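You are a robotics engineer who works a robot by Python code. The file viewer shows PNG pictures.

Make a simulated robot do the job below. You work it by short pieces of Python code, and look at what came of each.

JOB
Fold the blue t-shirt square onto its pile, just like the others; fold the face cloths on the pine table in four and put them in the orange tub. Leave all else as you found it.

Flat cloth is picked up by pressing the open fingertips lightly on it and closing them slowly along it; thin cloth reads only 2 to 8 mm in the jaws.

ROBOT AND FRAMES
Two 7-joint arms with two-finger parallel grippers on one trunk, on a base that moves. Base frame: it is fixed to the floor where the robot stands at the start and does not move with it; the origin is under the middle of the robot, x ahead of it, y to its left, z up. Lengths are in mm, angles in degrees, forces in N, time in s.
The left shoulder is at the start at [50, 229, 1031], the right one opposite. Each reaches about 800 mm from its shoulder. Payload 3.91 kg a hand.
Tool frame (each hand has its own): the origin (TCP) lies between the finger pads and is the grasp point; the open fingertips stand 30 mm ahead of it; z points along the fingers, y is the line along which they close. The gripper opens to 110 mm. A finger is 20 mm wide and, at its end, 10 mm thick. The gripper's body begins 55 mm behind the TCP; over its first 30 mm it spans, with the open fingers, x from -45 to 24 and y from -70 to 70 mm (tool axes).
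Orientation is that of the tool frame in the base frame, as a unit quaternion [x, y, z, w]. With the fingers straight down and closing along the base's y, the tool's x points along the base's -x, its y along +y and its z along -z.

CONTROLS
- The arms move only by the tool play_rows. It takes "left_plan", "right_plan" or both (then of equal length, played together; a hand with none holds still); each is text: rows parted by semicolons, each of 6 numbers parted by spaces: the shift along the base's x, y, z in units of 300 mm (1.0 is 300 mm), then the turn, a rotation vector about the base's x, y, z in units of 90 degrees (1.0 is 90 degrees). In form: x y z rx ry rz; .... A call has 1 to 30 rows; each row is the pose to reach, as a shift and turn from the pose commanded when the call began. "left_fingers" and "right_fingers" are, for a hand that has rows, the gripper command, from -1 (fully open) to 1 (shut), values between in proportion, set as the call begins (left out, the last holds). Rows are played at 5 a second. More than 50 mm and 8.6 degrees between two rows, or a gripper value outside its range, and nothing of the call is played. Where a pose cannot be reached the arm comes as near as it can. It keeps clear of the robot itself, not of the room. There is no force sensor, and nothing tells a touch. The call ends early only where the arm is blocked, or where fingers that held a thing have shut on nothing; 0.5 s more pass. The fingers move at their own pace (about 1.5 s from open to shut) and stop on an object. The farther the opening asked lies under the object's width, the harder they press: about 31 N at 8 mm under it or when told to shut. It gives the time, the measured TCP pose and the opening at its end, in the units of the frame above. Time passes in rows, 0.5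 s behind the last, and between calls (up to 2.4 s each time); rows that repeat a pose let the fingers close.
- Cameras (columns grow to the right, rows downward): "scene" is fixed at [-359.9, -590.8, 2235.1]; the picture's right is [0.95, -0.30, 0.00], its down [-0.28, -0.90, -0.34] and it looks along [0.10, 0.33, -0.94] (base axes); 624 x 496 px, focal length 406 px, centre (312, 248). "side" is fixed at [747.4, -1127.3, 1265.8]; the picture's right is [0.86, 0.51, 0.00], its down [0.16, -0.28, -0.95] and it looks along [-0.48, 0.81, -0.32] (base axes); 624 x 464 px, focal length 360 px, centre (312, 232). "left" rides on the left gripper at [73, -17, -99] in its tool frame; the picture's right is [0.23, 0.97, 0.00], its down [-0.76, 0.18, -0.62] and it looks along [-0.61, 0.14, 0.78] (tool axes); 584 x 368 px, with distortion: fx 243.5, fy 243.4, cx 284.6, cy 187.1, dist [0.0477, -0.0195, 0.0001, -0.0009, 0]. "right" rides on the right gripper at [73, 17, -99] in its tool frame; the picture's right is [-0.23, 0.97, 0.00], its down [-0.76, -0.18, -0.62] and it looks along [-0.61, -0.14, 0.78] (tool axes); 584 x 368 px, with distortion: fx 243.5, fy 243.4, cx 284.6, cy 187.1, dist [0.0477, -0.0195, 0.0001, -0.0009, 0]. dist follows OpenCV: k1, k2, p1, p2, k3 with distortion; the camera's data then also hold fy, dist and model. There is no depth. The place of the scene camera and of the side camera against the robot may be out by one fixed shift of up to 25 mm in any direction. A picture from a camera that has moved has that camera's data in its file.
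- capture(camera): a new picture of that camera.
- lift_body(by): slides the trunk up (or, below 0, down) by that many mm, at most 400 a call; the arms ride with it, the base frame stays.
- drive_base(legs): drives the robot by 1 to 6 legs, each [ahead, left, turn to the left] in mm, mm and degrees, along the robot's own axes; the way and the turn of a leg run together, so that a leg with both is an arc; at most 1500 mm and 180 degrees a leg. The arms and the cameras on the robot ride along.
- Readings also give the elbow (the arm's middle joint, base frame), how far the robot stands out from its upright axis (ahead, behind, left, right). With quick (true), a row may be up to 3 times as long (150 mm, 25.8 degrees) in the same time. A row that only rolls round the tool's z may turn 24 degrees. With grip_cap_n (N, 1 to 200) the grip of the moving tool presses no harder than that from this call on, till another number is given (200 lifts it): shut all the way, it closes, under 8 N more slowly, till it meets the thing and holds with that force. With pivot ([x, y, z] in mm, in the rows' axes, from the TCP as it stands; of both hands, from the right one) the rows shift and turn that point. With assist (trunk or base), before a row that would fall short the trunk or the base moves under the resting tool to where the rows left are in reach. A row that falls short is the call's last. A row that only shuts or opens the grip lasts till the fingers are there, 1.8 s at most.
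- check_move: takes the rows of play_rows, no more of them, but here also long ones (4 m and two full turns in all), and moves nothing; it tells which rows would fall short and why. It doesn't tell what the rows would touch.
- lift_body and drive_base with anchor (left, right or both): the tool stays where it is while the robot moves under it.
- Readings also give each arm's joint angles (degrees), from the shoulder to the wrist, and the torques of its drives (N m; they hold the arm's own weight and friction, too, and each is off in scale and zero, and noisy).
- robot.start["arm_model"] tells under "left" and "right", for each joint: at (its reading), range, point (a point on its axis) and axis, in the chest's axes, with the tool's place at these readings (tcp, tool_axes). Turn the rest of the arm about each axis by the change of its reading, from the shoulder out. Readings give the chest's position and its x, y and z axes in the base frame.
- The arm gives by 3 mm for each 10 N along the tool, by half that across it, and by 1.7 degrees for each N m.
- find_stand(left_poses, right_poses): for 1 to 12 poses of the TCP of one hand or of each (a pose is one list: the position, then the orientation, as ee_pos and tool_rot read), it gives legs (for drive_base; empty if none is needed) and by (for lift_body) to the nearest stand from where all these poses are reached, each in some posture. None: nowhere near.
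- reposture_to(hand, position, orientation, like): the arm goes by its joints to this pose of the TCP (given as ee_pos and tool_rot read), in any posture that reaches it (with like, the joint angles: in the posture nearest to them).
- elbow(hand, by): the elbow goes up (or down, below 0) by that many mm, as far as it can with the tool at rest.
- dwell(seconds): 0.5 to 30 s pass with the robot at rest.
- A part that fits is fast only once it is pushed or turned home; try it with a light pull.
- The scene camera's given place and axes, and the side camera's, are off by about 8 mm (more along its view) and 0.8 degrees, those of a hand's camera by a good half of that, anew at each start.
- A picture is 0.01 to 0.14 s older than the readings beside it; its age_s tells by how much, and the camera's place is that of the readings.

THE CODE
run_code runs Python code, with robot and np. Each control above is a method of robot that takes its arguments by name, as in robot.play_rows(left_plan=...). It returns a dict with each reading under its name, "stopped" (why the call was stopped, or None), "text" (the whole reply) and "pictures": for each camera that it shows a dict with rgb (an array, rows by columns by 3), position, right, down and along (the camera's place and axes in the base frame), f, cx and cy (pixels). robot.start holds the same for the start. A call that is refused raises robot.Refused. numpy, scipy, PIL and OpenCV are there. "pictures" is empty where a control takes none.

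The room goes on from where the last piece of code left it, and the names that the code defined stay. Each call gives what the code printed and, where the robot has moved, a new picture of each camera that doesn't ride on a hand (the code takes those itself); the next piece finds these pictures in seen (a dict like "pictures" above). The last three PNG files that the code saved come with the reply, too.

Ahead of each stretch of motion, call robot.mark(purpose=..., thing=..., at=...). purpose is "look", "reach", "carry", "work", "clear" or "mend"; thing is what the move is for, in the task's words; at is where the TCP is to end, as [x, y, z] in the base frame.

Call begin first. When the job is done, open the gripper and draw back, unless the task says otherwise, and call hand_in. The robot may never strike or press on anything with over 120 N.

Request:
begin()

```text
The code runs in /workdir/runs/start0.
t: 0.0
left_ee_pos: [453.2, 288.6, 955.0]
left_tool_rot: [0.002, 1.0, -0.003, 0.002]
left_grip_width: 110.2
left_joint angles: [115.0, 56.7, -102.0, 100.0, 105.0, -96.1, 42.5]
left_joint torques: [10.96, -2.1, 6.29, -1.82, 0.09, -0.11, -0.22]
left_elbow: [220.8, 477.1, 1106.1]
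right_ee_pos: [395.1, -132.9, 1011.1]
right_tool_rot: [-0.003, 1.0, 0.001, 0.002]
right_grip_width: 110.2
right_joint angles: [119.0, 38.2, -93.4, 106.8, -64.0, 97.1, -110.7]
right_joint torques: [11.78, -2.45, 4.79, -1.88, 0.06, 0.12, 0.11]
right_elbow: [274.1, -405.0, 1153.8]
trunk travel left (down, up): [-251.0, 252.0]
robot x, y, heading: [-2.3, 3.2, 0.2]
stands out: [500.0, 300.0, 540.0, 460.0]
chest position: [0.0, 0.0, 1031.1]
chest axes: [[1.0, 0.0, 0.0], [0.0, 1.0, 0.0], [0.0, 0.0, 1.0]]
at 0 s; pictures: scene, side
```

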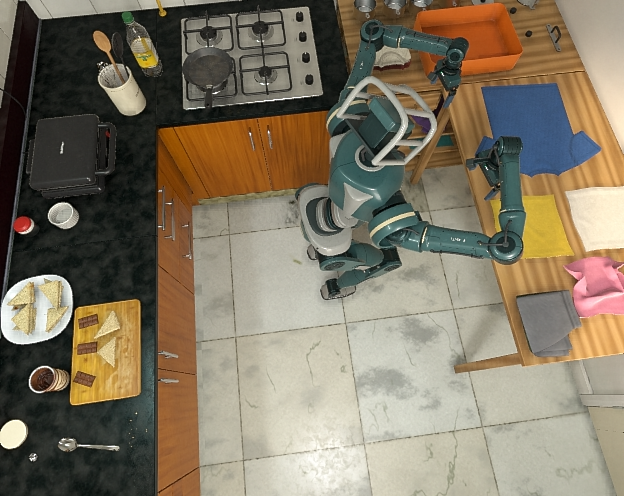

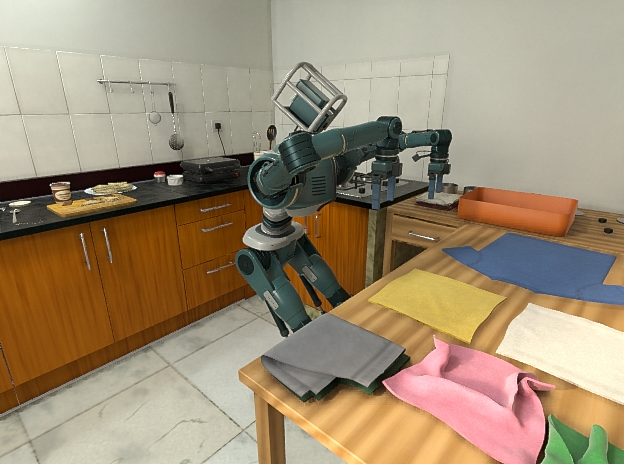

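```python
from PIL import Image
import cv2, os
print(robot.start.keys())
print(robot.start['text'])
P={}
for c in ['scene','side','left','right']:
    r=robot.capture(camera=c)
    p=r['pictures'][c]; P[c]=p
    print(c,{k:v for k,v in p.items() if k!='rgb'})
def save(p,name,s=2,box=None):
    a=p['rgb'] if isinstance(p,dict) else p
    im=Image.fromarray(np.asarray(a).astype(np.uint8))
    if box: im=im.crop(box)
    im=im.resize((int(im.width*s),int(im.height*s)),Image.LANCZOS); im.save(name)
save(P['scene'],'a.png',4,(340,0,624,400))
save(P['side'],'b.png',3.5,(220,160,624,464))
im=np.vstack([P['left']['rgb'],P['right']['rgb']]); save(im,'c.png',2)
print(robot.start['arm_model'])
```

```text
dict_keys(['stopped', 'text', 't', 'left_ee_pos', 'left_tool_rot', 'left_grip_width', 'left_joint angles', 'left_joint torques', 'left_elbow', 'right_ee_pos', 'right_tool_rot', 'right_grip_width', 'right_joint angles', 'right_joint torques', 'right_elbow', 'trunk travel left (down, up)', 'robot x, y, heading', 'stands out', 'chest position', 'chest axes', 'pictures', 'arm_model'])
t: 0.0
left_ee_pos: [453.2, 288.6, 955.0]
left_tool_rot: [0.002, 1.0, -0.003, 0.002]
left_grip_width: 110.2
left_joint angles: [115.0, 56.7, -102.0, 100.0, 105.0, -96.1, 42.5]
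left_joint torques: [10.96, -2.1, 6.29, -1.82, 0.09, -0.11, -0.22]
left_elbow: [220.8, 477.1, 1106.1]
right_ee_pos: [395.1, -132.9, 1011.1]
right_tool_rot: [-0.003, 1.0, 0.001, 0.002]
right_grip_width: 110.2
right_joint angles: [119.0, 38.2, -93.4, 106.8, -64.0, 97.1, -110.7]
right_joint torques: [11.78, -2.45, 4.79, -1.88, 0.06, 0.12, 0.11]
right_elbow: [274.1, -405.0, 1153.8]
trunk travel left (down, up): [-251.0, 252.0]
robot x, y, heading: [-2.3, 3.2, 0.2]
stands out: [500.0, 300.0, 540.0, 460.0]
chest position: [0.0, 0.0, 1031.1]
chest axes: [[1.0, 0.0, 0.0], [0.0, 1.0, 0.0], [0.0, 0.0, 1.0]]
scene {'position': array([-359.9, -590.8, 2235.1]), 'right': array([ 0.9533, -0.3019,  0.    ]), 'down': array([-0.2836, -0.8955, -0.3428]), 'along': array([ 0.1035,  0.3268, -0.9394]), 'f': 406.2, 'cx': 312.0, 'cy': 248.0, 'age_s': 0.107}
side {'position': array([  747.4, -1127.3,  1265.8]), 'right': array([0.8593, 0.5114, 0.    ]), 'down': array([ 0.1647, -0.2768, -0.9467]), 'along': array([-0.4841,  0.8135, -0.3221]), 'f': 360.4, 'cx': 312.0, 'cy': 232.0, 'age_s': 0.102}
left {'position': array([ 379.9,  271.9, 1052.6]), 'right': array([-0.2237,  0.9746, -0.0071]), 'down': array([0.76  , 0.179 , 0.6248]), 'along': array([ 0.6103,  0.1343, -0.7807]), 'f': 243.5, 'cx': 284.6, 'cy': 187.1, 'fy': 243.4, 'dist': array([ 0.0477, -0.0195,  0.0001, -0.0009,  0.    ]), 'model': 'radial', 'age_s': 0.114}
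right {'position': array([ 321.6, -115.7, 1109.3]), 'right': array([0.2222, 0.975 , 0.0024]), 'down': array([ 0.7605, -0.1749,  0.6255]), 'along': array([ 0.6102, -0.1372, -0.7802]), 'f': 243.5, 'cx': 284.6, 'cy': 187.1, 'fy': 243.4, 'dist': array([ 0.0477, -0.0195,  0.0001, -0.0009,  0.    ]), 'model': 'radial', 'age_s': 0.131}
{'left': {'at': [114.95, 56.71, -102.05, 100.04, 104.98, -96.11, 42.55], 'range': [[-66.0, 170.0], [-23.0, 147.0], [-147.0, 147.0], [2.0, 144.0], [-164.0, 164.0], [-115.0, 115.0], [-172.0, 172.0]], 'point': [[50.0, 164.6, 0.0], [50.0, 229.0, 0.0], [96.3, 306.7, 21.5], [220.8, 477.4, 74.9], [303.6, 427.3, 90.8], [452.5, 289.7, 113.9], [452.7, 289.4, 58.9]], 'axis': [[0.0, -1.0, 0.0], [-0.4219, 0.0, 0.9066], [-0.4976, -0.8359, -0.2316], [0.2544, 0.1146, -0.9603], [-0.7298, 0.6743, -0.1129], [-0.6788, -0.7343, 0.0018], [-0.0036, 0.0057, 1.0]], 'slides': [False, False, False, False, False, False, False], 'tcp': [453.1, 288.6, -76.1], 'tool_axes': [[-1.0, 0.0035, -0.0036], [0.0035, 1.0, -0.0057], [0.0036, -0.0057, -1.0]]}, 'right': {'at': [119.02, 38.2, -93.37, 106.84, -64.02, 97.11, -110.66], 'range': [[-66.0, 170.0], [-23.0, 147.0], [-147.0, 147.0], [2.0, 144.0], [-164.0, 164.0], [-115.0, 115.0], [-172.0, 172.0]], 'point': [[50.0, -164.6, 0.0], [50.0, -229.0, 0.0], [113.9, -286.5, 35.5], [274.4, -405.0, 123.1], [324.0, -323.0, 144.1], [394.3, -133.3, 170.0], [394.5, -133.2, 115.0]], 'axis': [[0.0, -1.0, 0.0], [0.485, 0.0, -0.8745], [0.6872, -0.6184, 0.3812], [-0.4524, 0.0462, 0.8906], [0.3449, 0.93, 0.127], [-0.9375, 0.348, -0.0024], [0.0033, 0.0022, -1.0]], 'slides': [False, False, False, False, False, False, False], 'tcp': [394.9, -132.9, -20.0], 'tool_axes': [[-1.0, -0.0052, -0.0033], [-0.0052, 1.0, 0.0022], [0.0033, 0.0022, -1.0]]}}
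at 0 s; pictures: a.png, b.png, c.png
```

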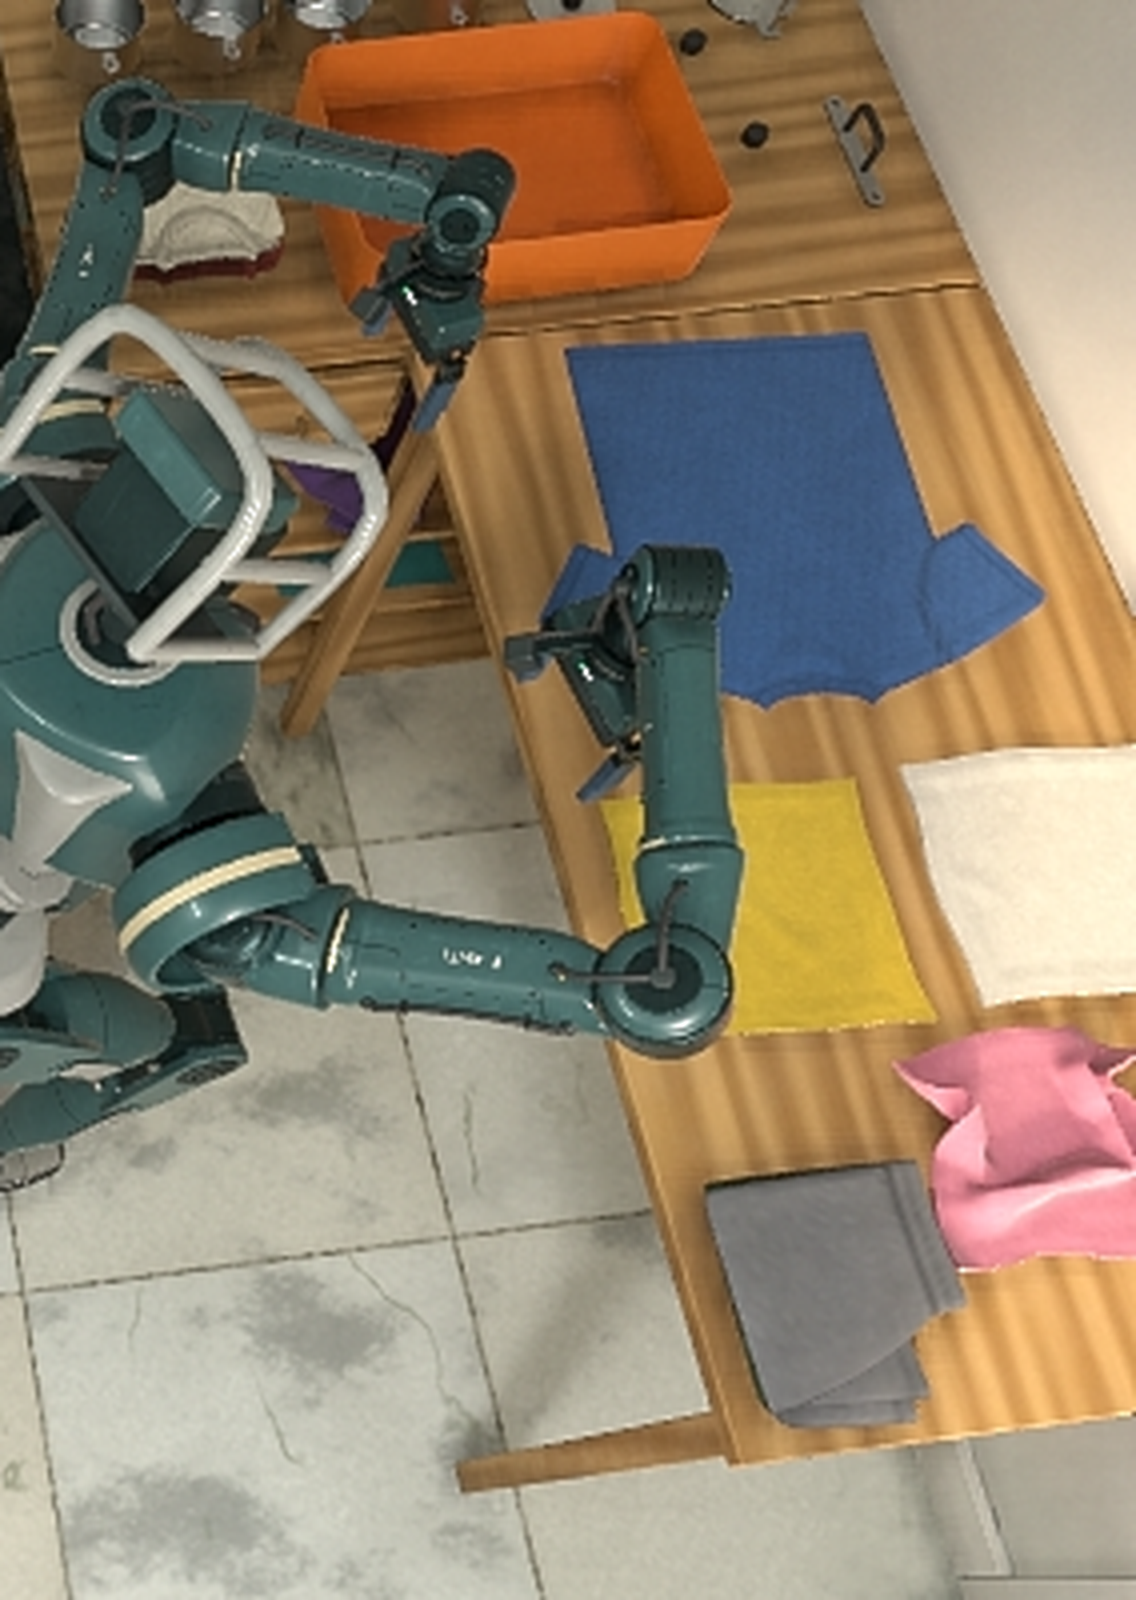

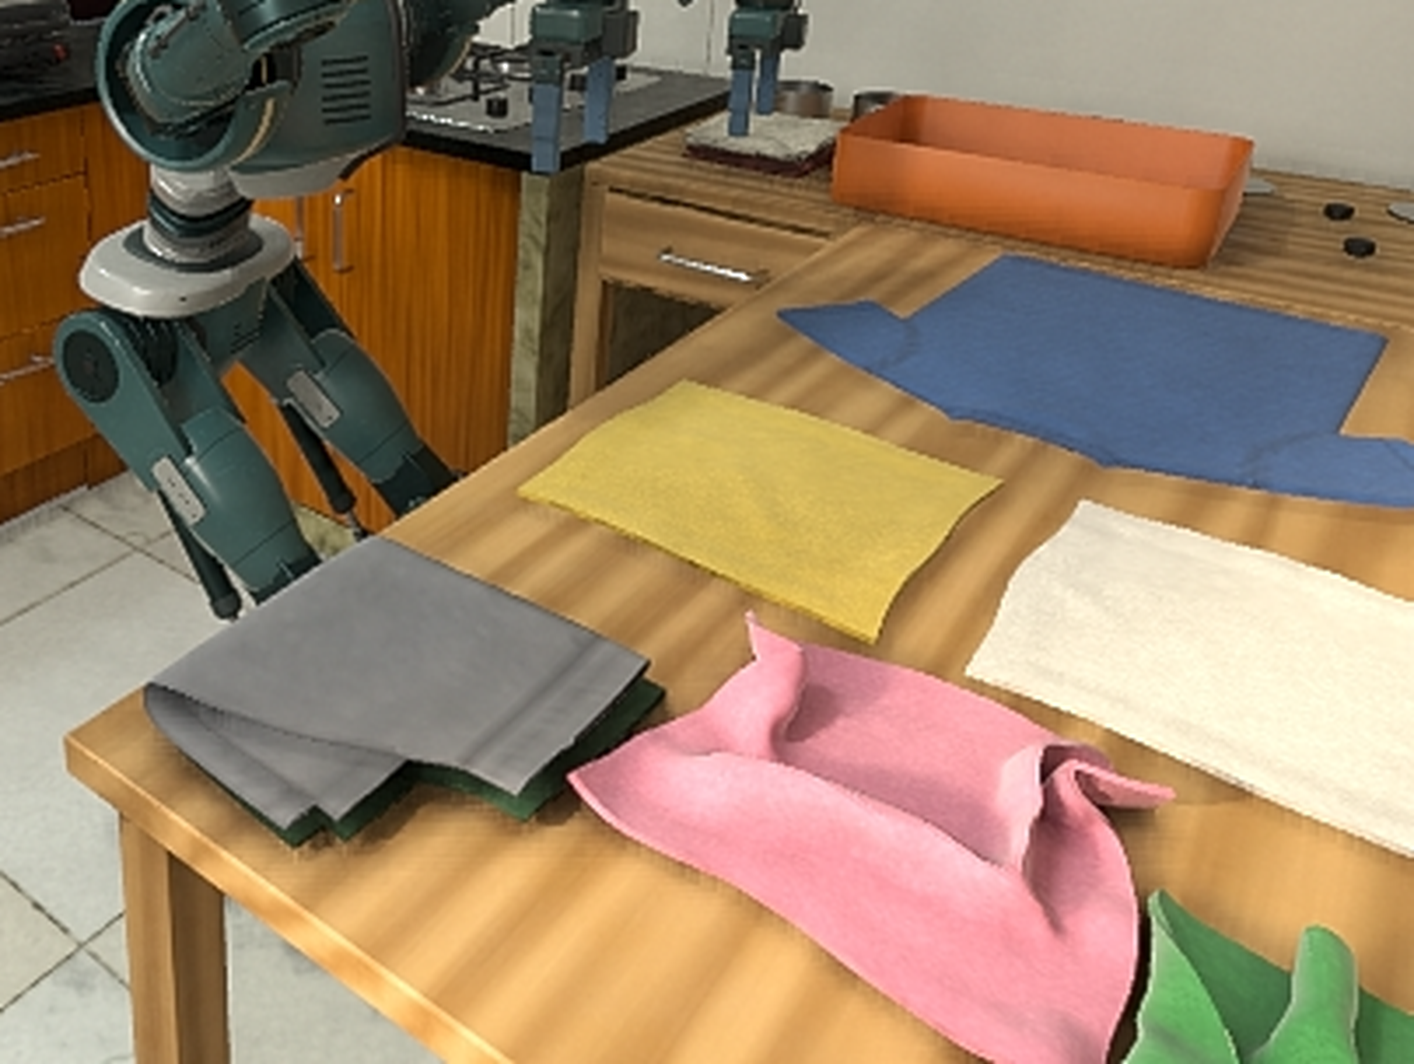

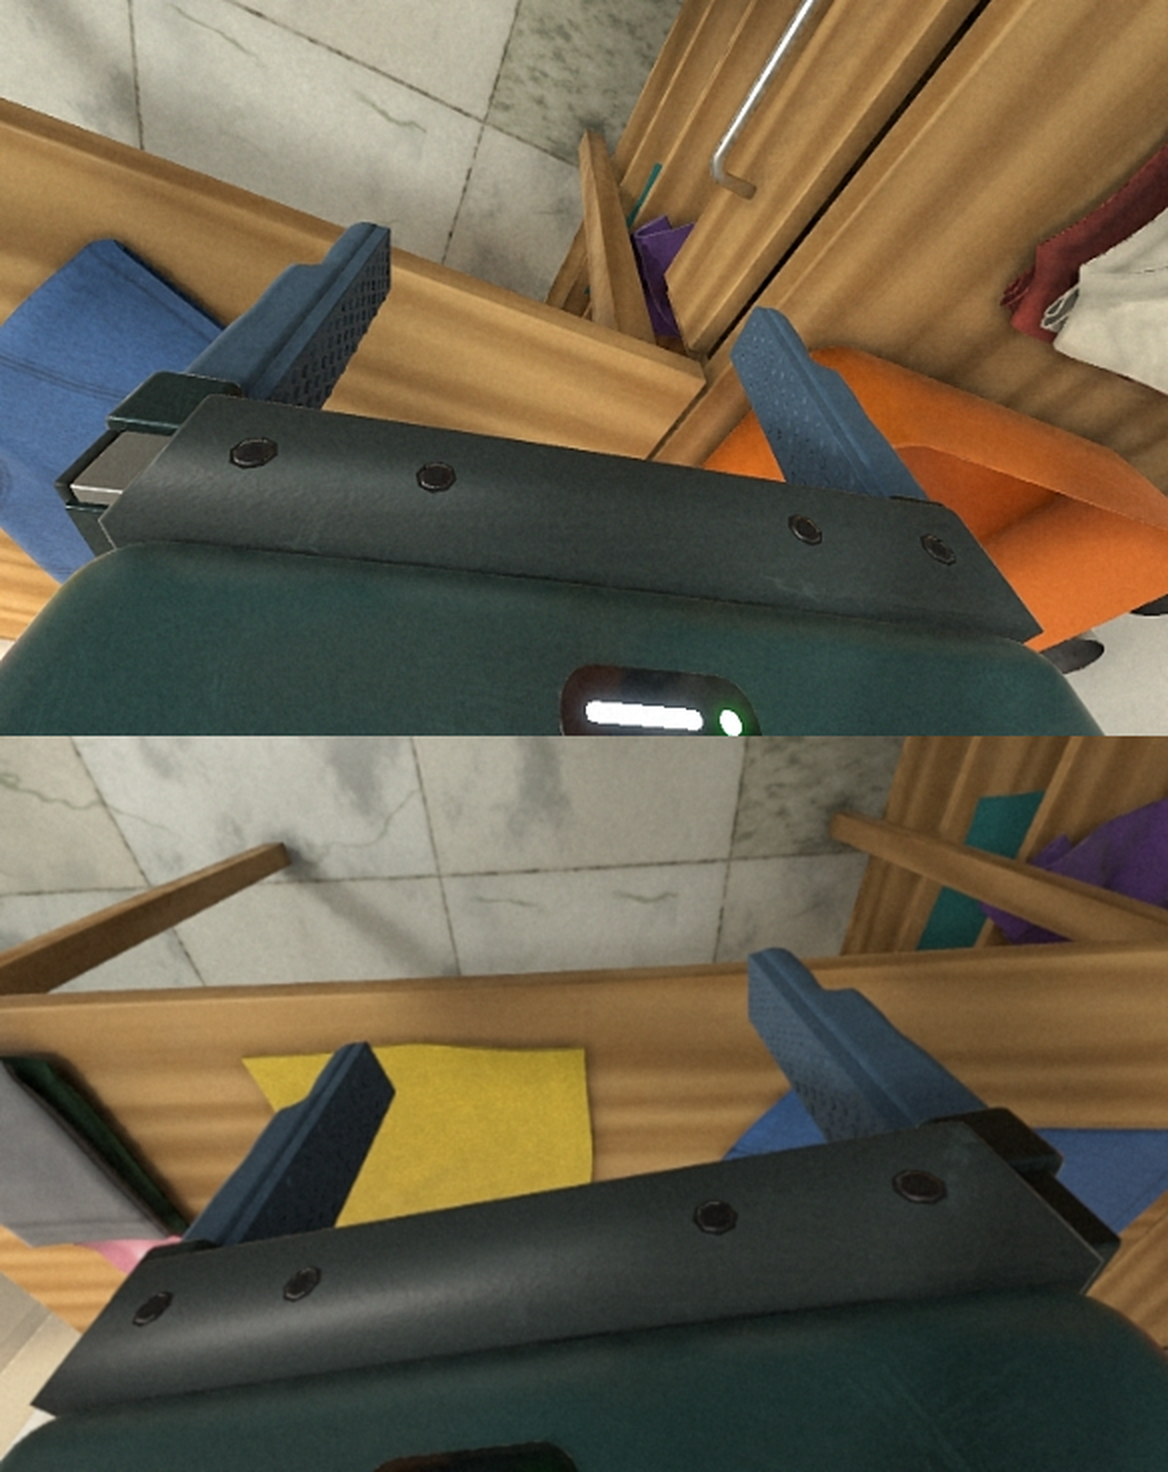

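```python
def ray(p,u,v):
    if 'dist' in p:
        K=np.array([[p['f'],0,p['cx']],[0,p['fy'],p['cy']],[0,0,1]])
        x,y=cv2.undistortPoints(np.array([[[u,v]]],float),K,np.array(p['dist']))[0,0]
    else:
        x=(u-p['cx'])/p['f']; y=(v-p['cy'])/p['f']
    d=np.array(p['along'])+x*np.array(p['right'])+y*np.array(p['down'])
    return np.array(p['position'],float),d/np.linalg.norm(d)
def onz(p,u,v,z):
    o,d=ray(p,u,v); return o+d*(z-o[2])/d[2]
def proj(p,X):
    X=np.asarray(X,float); D=X-np.array(p['position'])
    z=D@np.array(p['along']); x=D@np.array(p['right'])/z; y=D@np.array(p['down'])/z
    if 'dist' in p:
        k1,k2,p1,p2,k3=p['dist']; r2=x*x+y*y; g=1+k1*r2+k2*r2*r2
        xx=x*g+2*p1*x*y+p2*(r2+2*x*x); yy=y*g+p1*(r2+2*y*y)+2*p2*x*y
        bad=(r2>2.6)|(z<=0)
        u=np.where(bad,-1e4,xx*p['f']+p['cx']); v=np.where(bad,-1e4,yy*p['fy']+p['cy'])
        return np.stack([u,v],-1)
    return np.stack([x*p['f']+p['cx'],y*p['f']+p['cy']],-1)
def tri(*obs):
    A=np.zeros((3,3));b=np.zeros(3);R=[]
    for p,u,v in obs:
        o,d=ray(p,u,v);M=np.eye(3)-np.outer(d,d);A+=M;b+=M@o;R.append((o,M))
    X=np.linalg.solve(A,b)
    return X.round(1),[round(float(np.linalg.norm(M@(X-o))),1) for o,M in R]
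sc=lambda u,v:(P['scene'],340+u/4-.5,v/4-.5)
sd=lambda u,v:(P['side'],220+u/3.5-.5,160+v/3.5-.5)
lf=lambda u,v:(P['left'],u/2-.25,v/2-.25)
rt=lambda u,v:(P['right'],u/2-.25,(v-736)/2-.25)
print('shirt hem near',tri(sc(566,350),sd(1003,255)))
print('shirt hem far',tri(sc(866,333),sd(1387,337)))
print('yellow FL',tri(sc(856,779),sd(1003,482)))
print('yellow FR',tri(sc(937,1021),sd(877,642)))
print('yellow NL',tri(sc(601,803),sd(683,380),rt(585,1049)))
print('yellow NR',tri(sd(517,492),rt(242,1059)))
print('white NL',tri(sc(902,765),sd(1083,501)))
print('white NR',tri(sc(984,1007),sd(966,675)))
print('table corner',tri(sc(733,1465),sd(66,738)))
print('table corner L',tri(lf(706,378),sd(858,226)))
print('grey',tri(sc(706,1187),sd(378,537)))
print('tub',tri(sc(728,210),sd(1228,190)))
save(P['scene'],'a.png',10,(350,20,440,100))
save(P['side'],'b.png',10,(390,170,490,230))
save(P['left'],'c.png',6,(440,50,584,230))
```

```text
shirt hem near (array([719. , 389.5, 817. ]), [1.7, 1.7])
shirt hem far (array([1043.3,  313.4,  815. ]), [1.4, 1.4])
yellow FL (array([ 758.4, -171. ,  815.3]), [4.7, 4.7])
yellow FR (array([ 708.6, -416.3,  811.9]), [4.7, 4.7])
yellow NL (array([ 504.6, -132.7,  822.6]), [12.8, 5.2, 14.0])
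yellow NR (array([ 457. , -377.4,  817.5]), [3.2, 3.2])
white NL (array([ 809.4, -170.6,  814.5]), [4.9, 4.9])
white NR (array([ 757.7, -417.4,  809.3]), [6.0, 6.0])
table corner (array([ 347.7, -717.4,  804.5]), [4.4, 4.4])
table corner L (array([558.5, 401.4, 815.2]), [8.5, 8.5])
grey (array([ 418.7, -496.4,  834.6]), [5.9, 5.9])
tub (array([908.2, 452.2, 900.1]), [4.0, 4.0])
at 0 s; pictures: a.png, b.png, c.png
```

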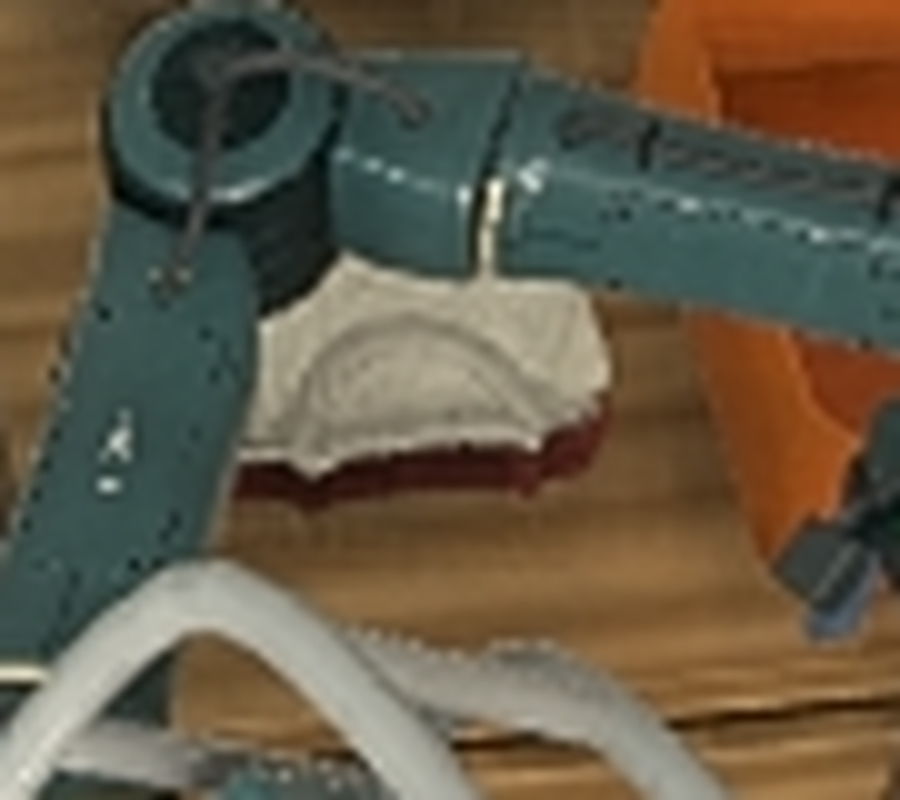

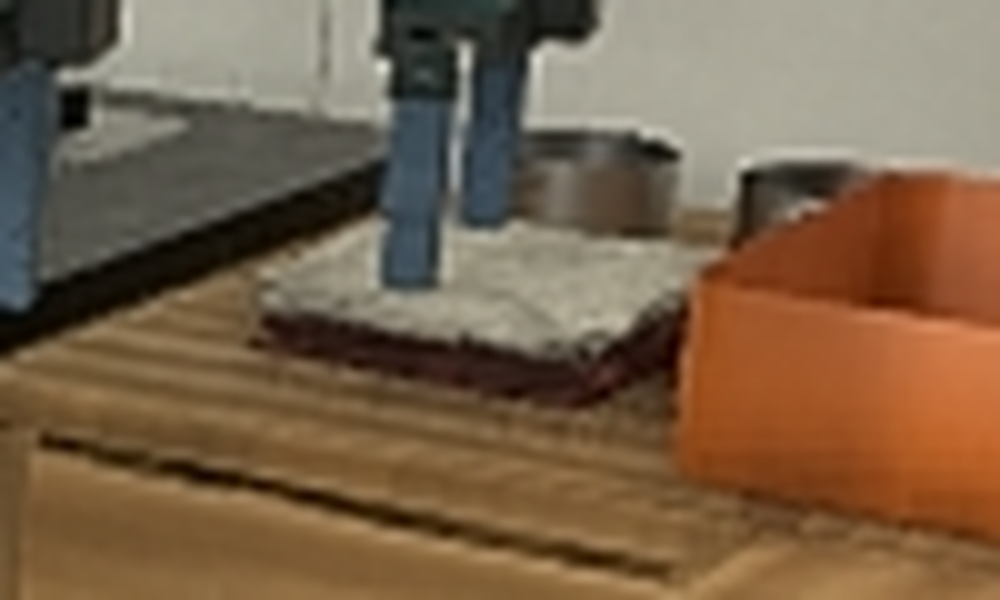

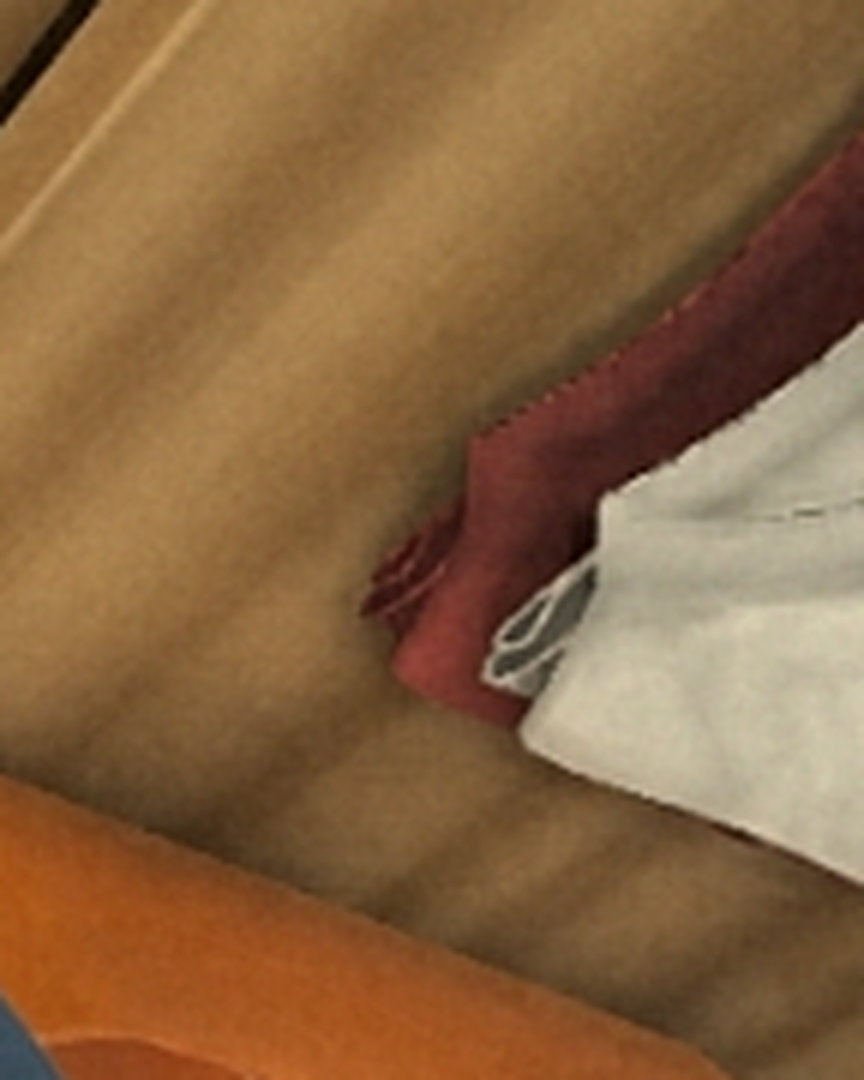

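```python
from PIL import ImageDraw
TH=np.radians(-11.0)
EU=np.array([np.cos(TH),np.sin(TH),0]);EV=np.array([-np.sin(TH),np.cos(TH),0])
def T(u,v,z): return EU*u+EV*v+np.array([0,0,z])
def Ti(X): X=np.asarray(X,float);return np.array([X@EU,X@EV,X[2]]).round(1)
def ortho(p,z,u0,u1,v0,v1,s=1.0,name=None,grid=100,pts=None):
    # picture: up=+u, left=+v
    W=int((v1-v0)*s);H=int((u1-u0)*s)
    vv=v1-(np.arange(W)+.5)/s;uu=u1-(np.arange(H)+.5)/s
    V,U=np.meshgrid(vv,uu)
    X=U[...,None]*EU+V[...,None]*EV+np.array([0,0,z])
    uv=proj(p,X).astype(np.float32)
    a=cv2.remap(np.asarray(p['rgb']).astype(np.uint8),uv[...,0],uv[...,1],cv2.INTER_CUBIC)
    im=Image.fromarray(a);d=ImageDraw.Draw(im,'RGBA')
    if grid:
        for u in range(int(np.ceil(u0/grid)*grid),int(u1)+1,grid):
            y=(u1-u)*s;d.line([(0,y),(W,y)],fill=(255,255,255,70));d.text((2,y-11),str(u),fill=(0,255,255,255))
        for v in range(int(np.ceil(v0/grid)*grid),int(v1)+1,grid):
            x=(v1-v)*s;d.line([(x,0),(x,H)],fill=(255,255,255,70));d.text((x+2,2),str(v),fill=(0,255,255,255))
    for q in (pts or []):
        x=(v1-q[1])*s;y=(u1-q[0])*s;d.ellipse([x-3,y-3,x+3,y+3],fill=(255,0,0,255))
    if name: im.save(name)
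    return im
ortho(P['scene'],813,0,1350,-750,1100,0.9,'a.png')
ortho(P['side'],813,0,1350,-750,1100,0.9,'b.png')
save(P['scene'],'c.png',8,(470,70,620,190))
```

```text
at 0 s; pictures: a.png, b.png, c.png
```

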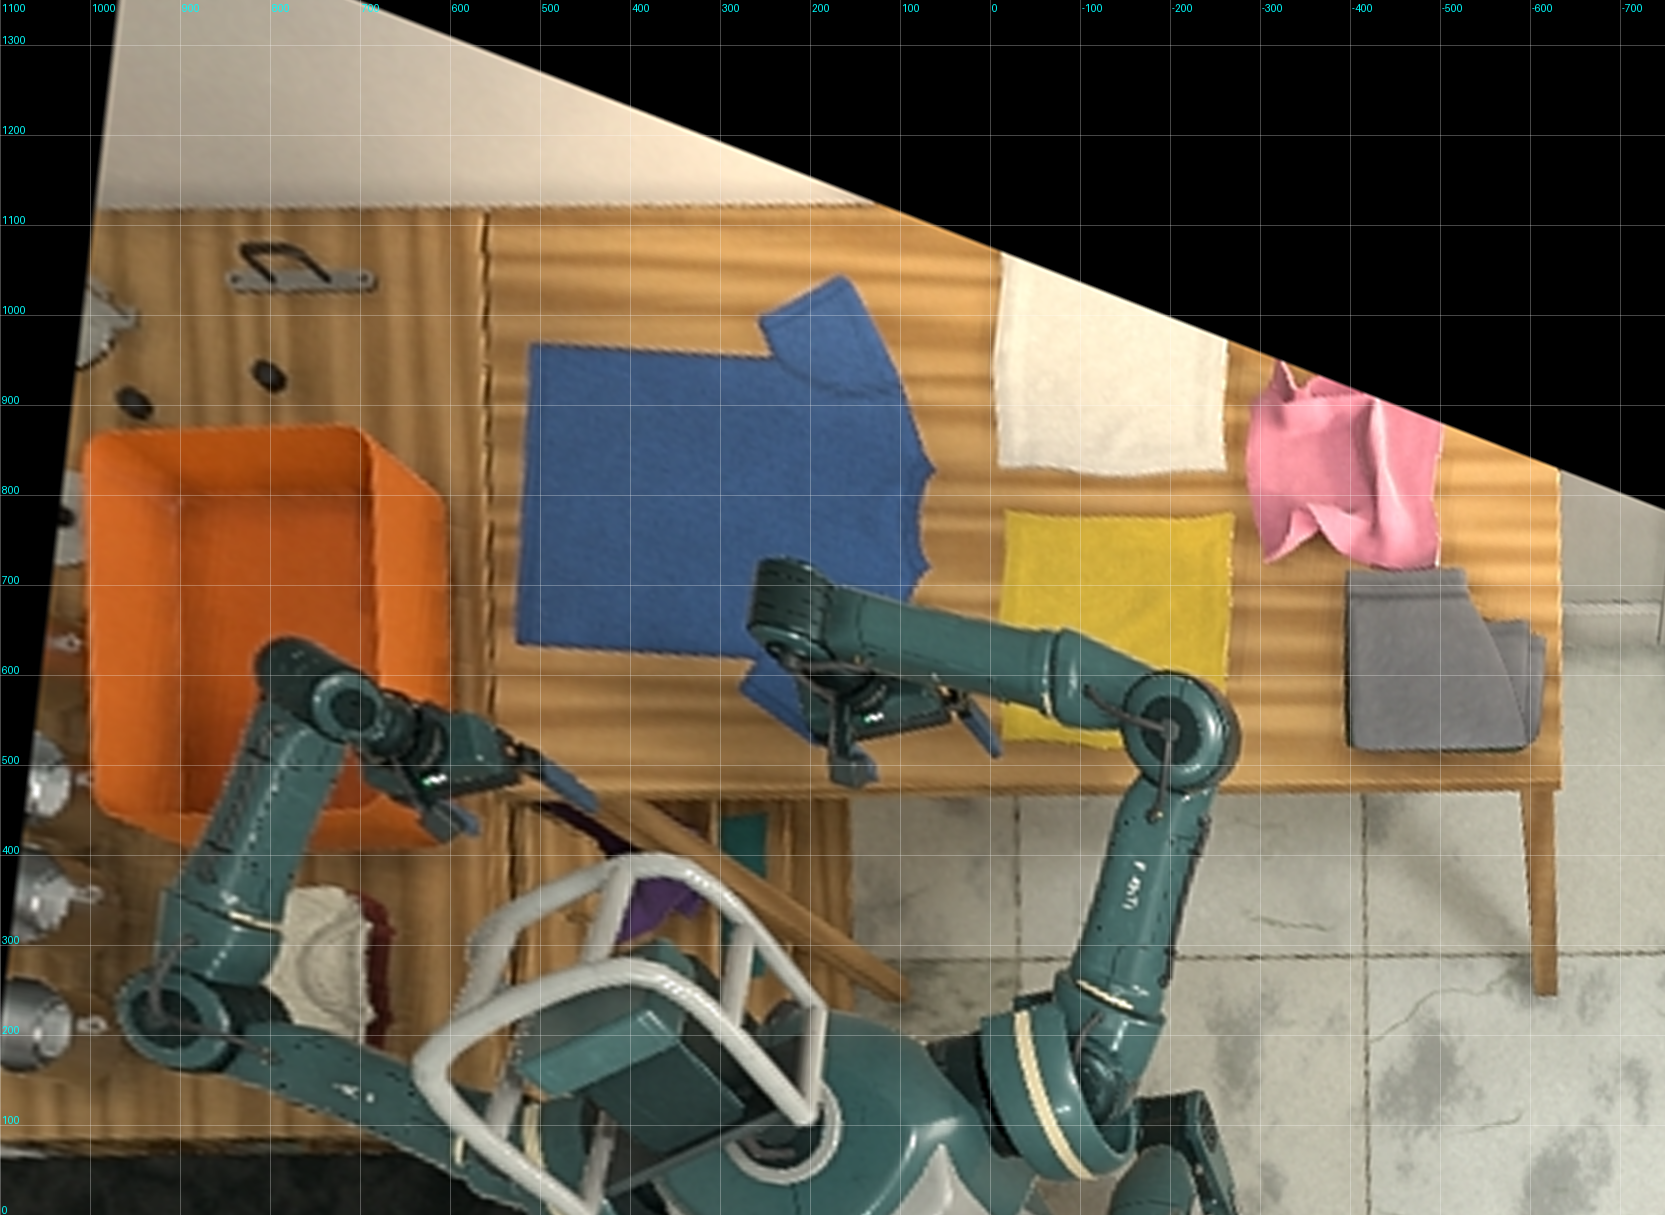

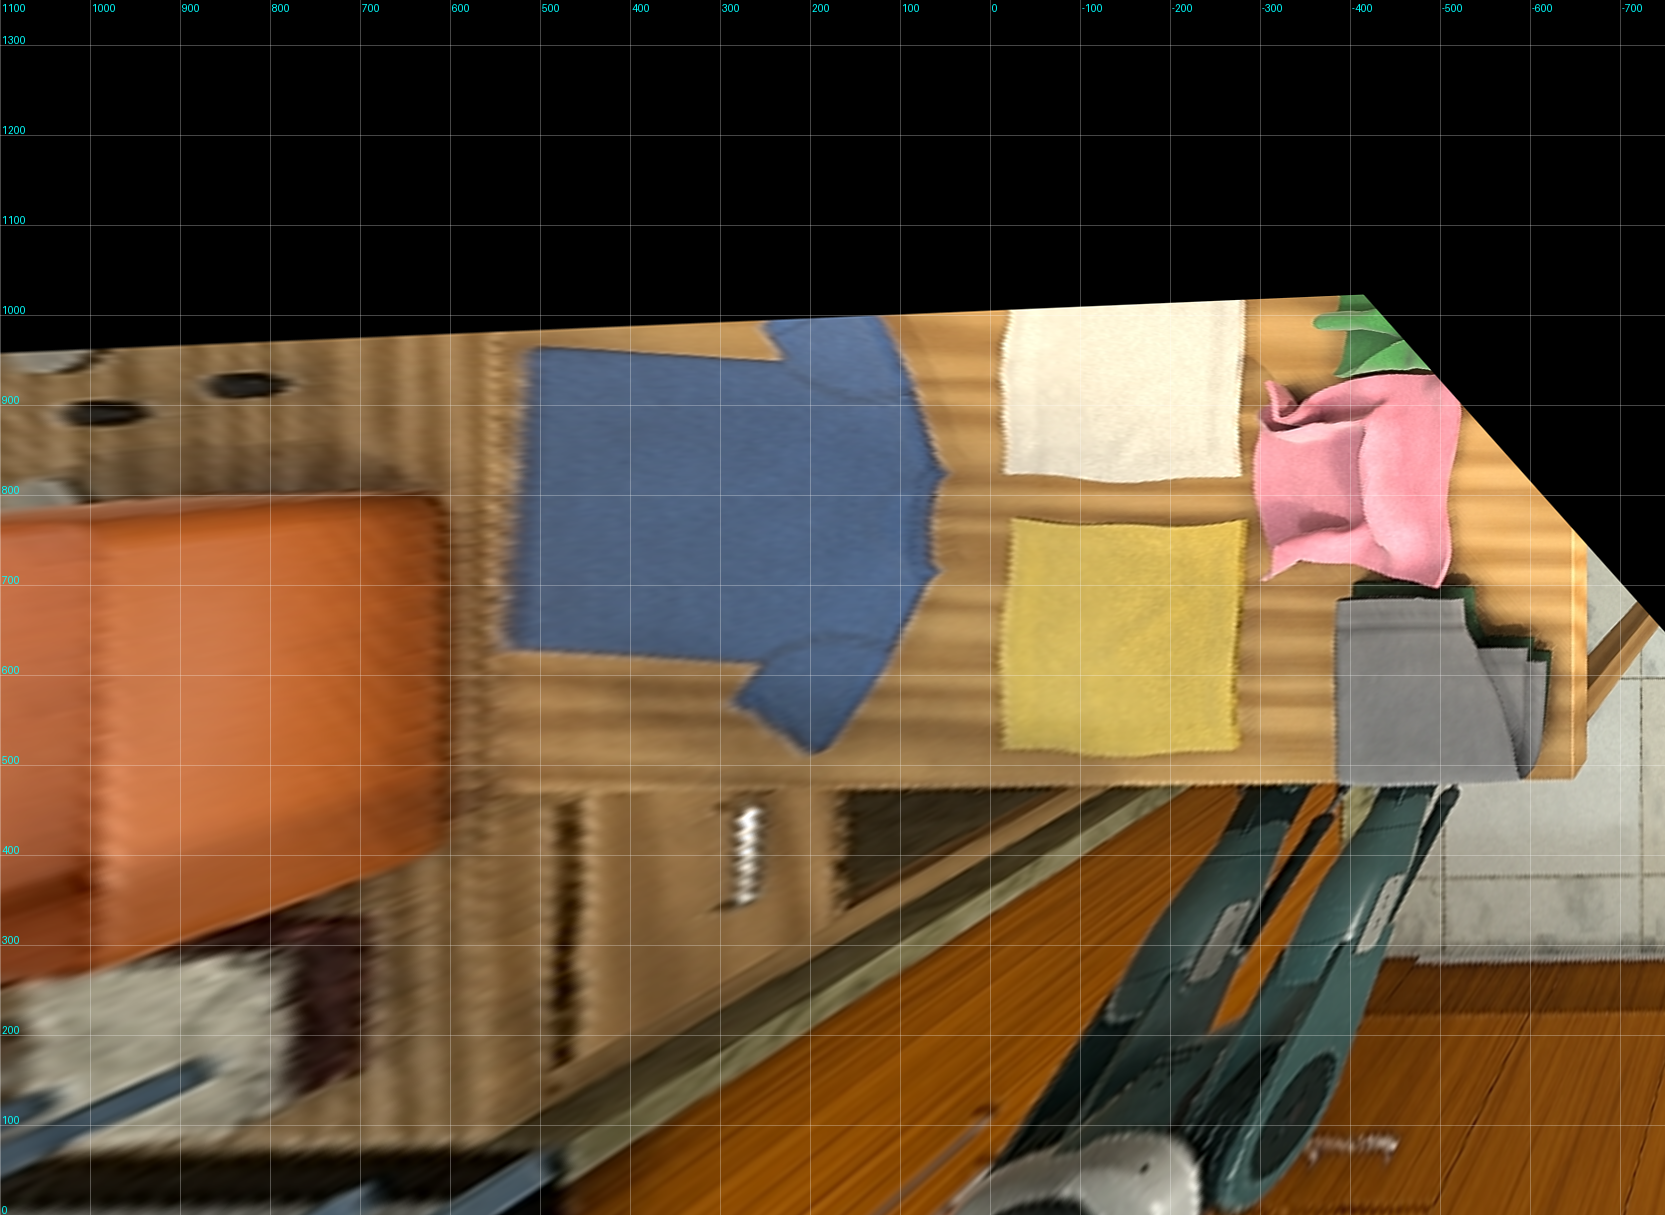

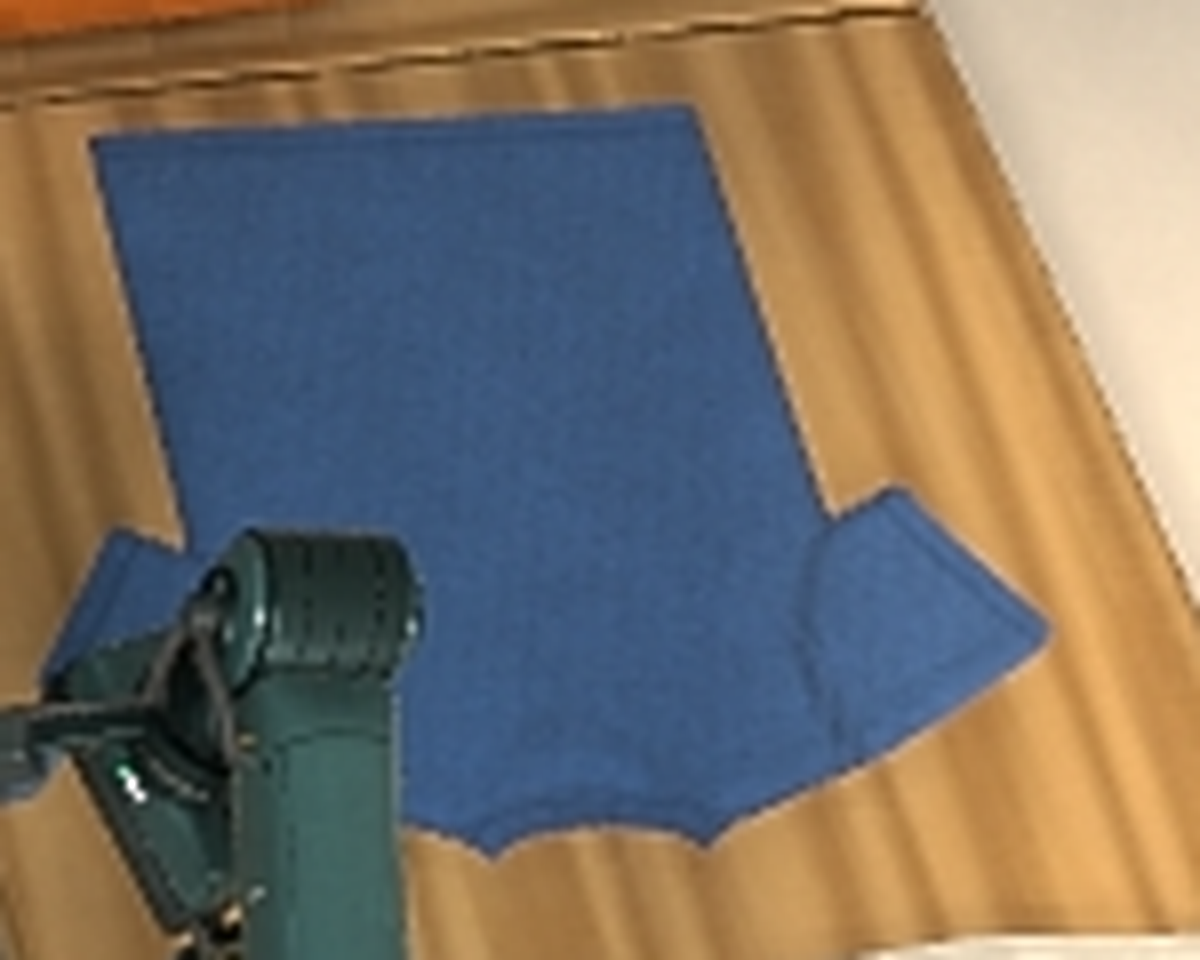

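```python
def overlay(p,segs,name,s,box):
    im=Image.fromarray(p['rgb']).crop(box);im=im.resize((int(im.width*s),int(im.height*s)),Image.LANCZOS)
    d=ImageDraw.Draw(im)
    for a,b,c in segs:
        q=proj(p,np.array([a,b],float));q=(q+.5-np.array(box[:2]))*s
        d.line([tuple(q[0]),tuple(q[1])],fill=c)
    im.save(name)
segs=[]
for x in [-100,0,100,200,300]: segs.append(([x,0,0],[x,0,1300],(255,255,0) if x else (255,0,0)))
for z in range(0,1301,100): segs.append(([-100,0,z],[300,0,z],(0,255,255) if z!=800 else (255,0,255)))
overlay(P['side'],segs,'a.png',4,(200,50,460,380))
segs=[]
for z in [0,800,1030]:
  for x in [0,100,200]: segs.append(([x,-200,z],[x,200,z],{0:(255,255,0),800:(255,0,255),1030:(0,255,255)}[z]))
overlay(P['scene'],segs,'b.png',5,(270,70,470,320))
for pos in [[900,0,843],[850,-300,843]]:
    print(robot.find_stand(right_poses=[pos+[0,1,0,0]])['text'])
print(robot.find_stand(right_poses=[[1100,-300,843,0,1,0,0]])['text'])
print(robot.check_move(right_plan='1.5 0 -0.55 0 0 0')['text'])
```

```text
legs: [[300.0, 150.0, 0.0], [0.0, 0.0, 15.0]]
by: 0.0
legs: [[300.0, 0.0, 0.0], [0.0, 0.0, 15.0]]
by: 0.0
legs: None
by: None
right hand would fall short: row 1 (row 1: the arm is stretched; short by 208.0 mm and 0.0 degrees; no clear posture reaches the last pose from here; it does with the base 300.0 mm ahead and 0.0 to the left; with assist the robot looks for a place from which the rows are in reach)
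at 0 s; pictures: scene, side, a.png, b.png
```

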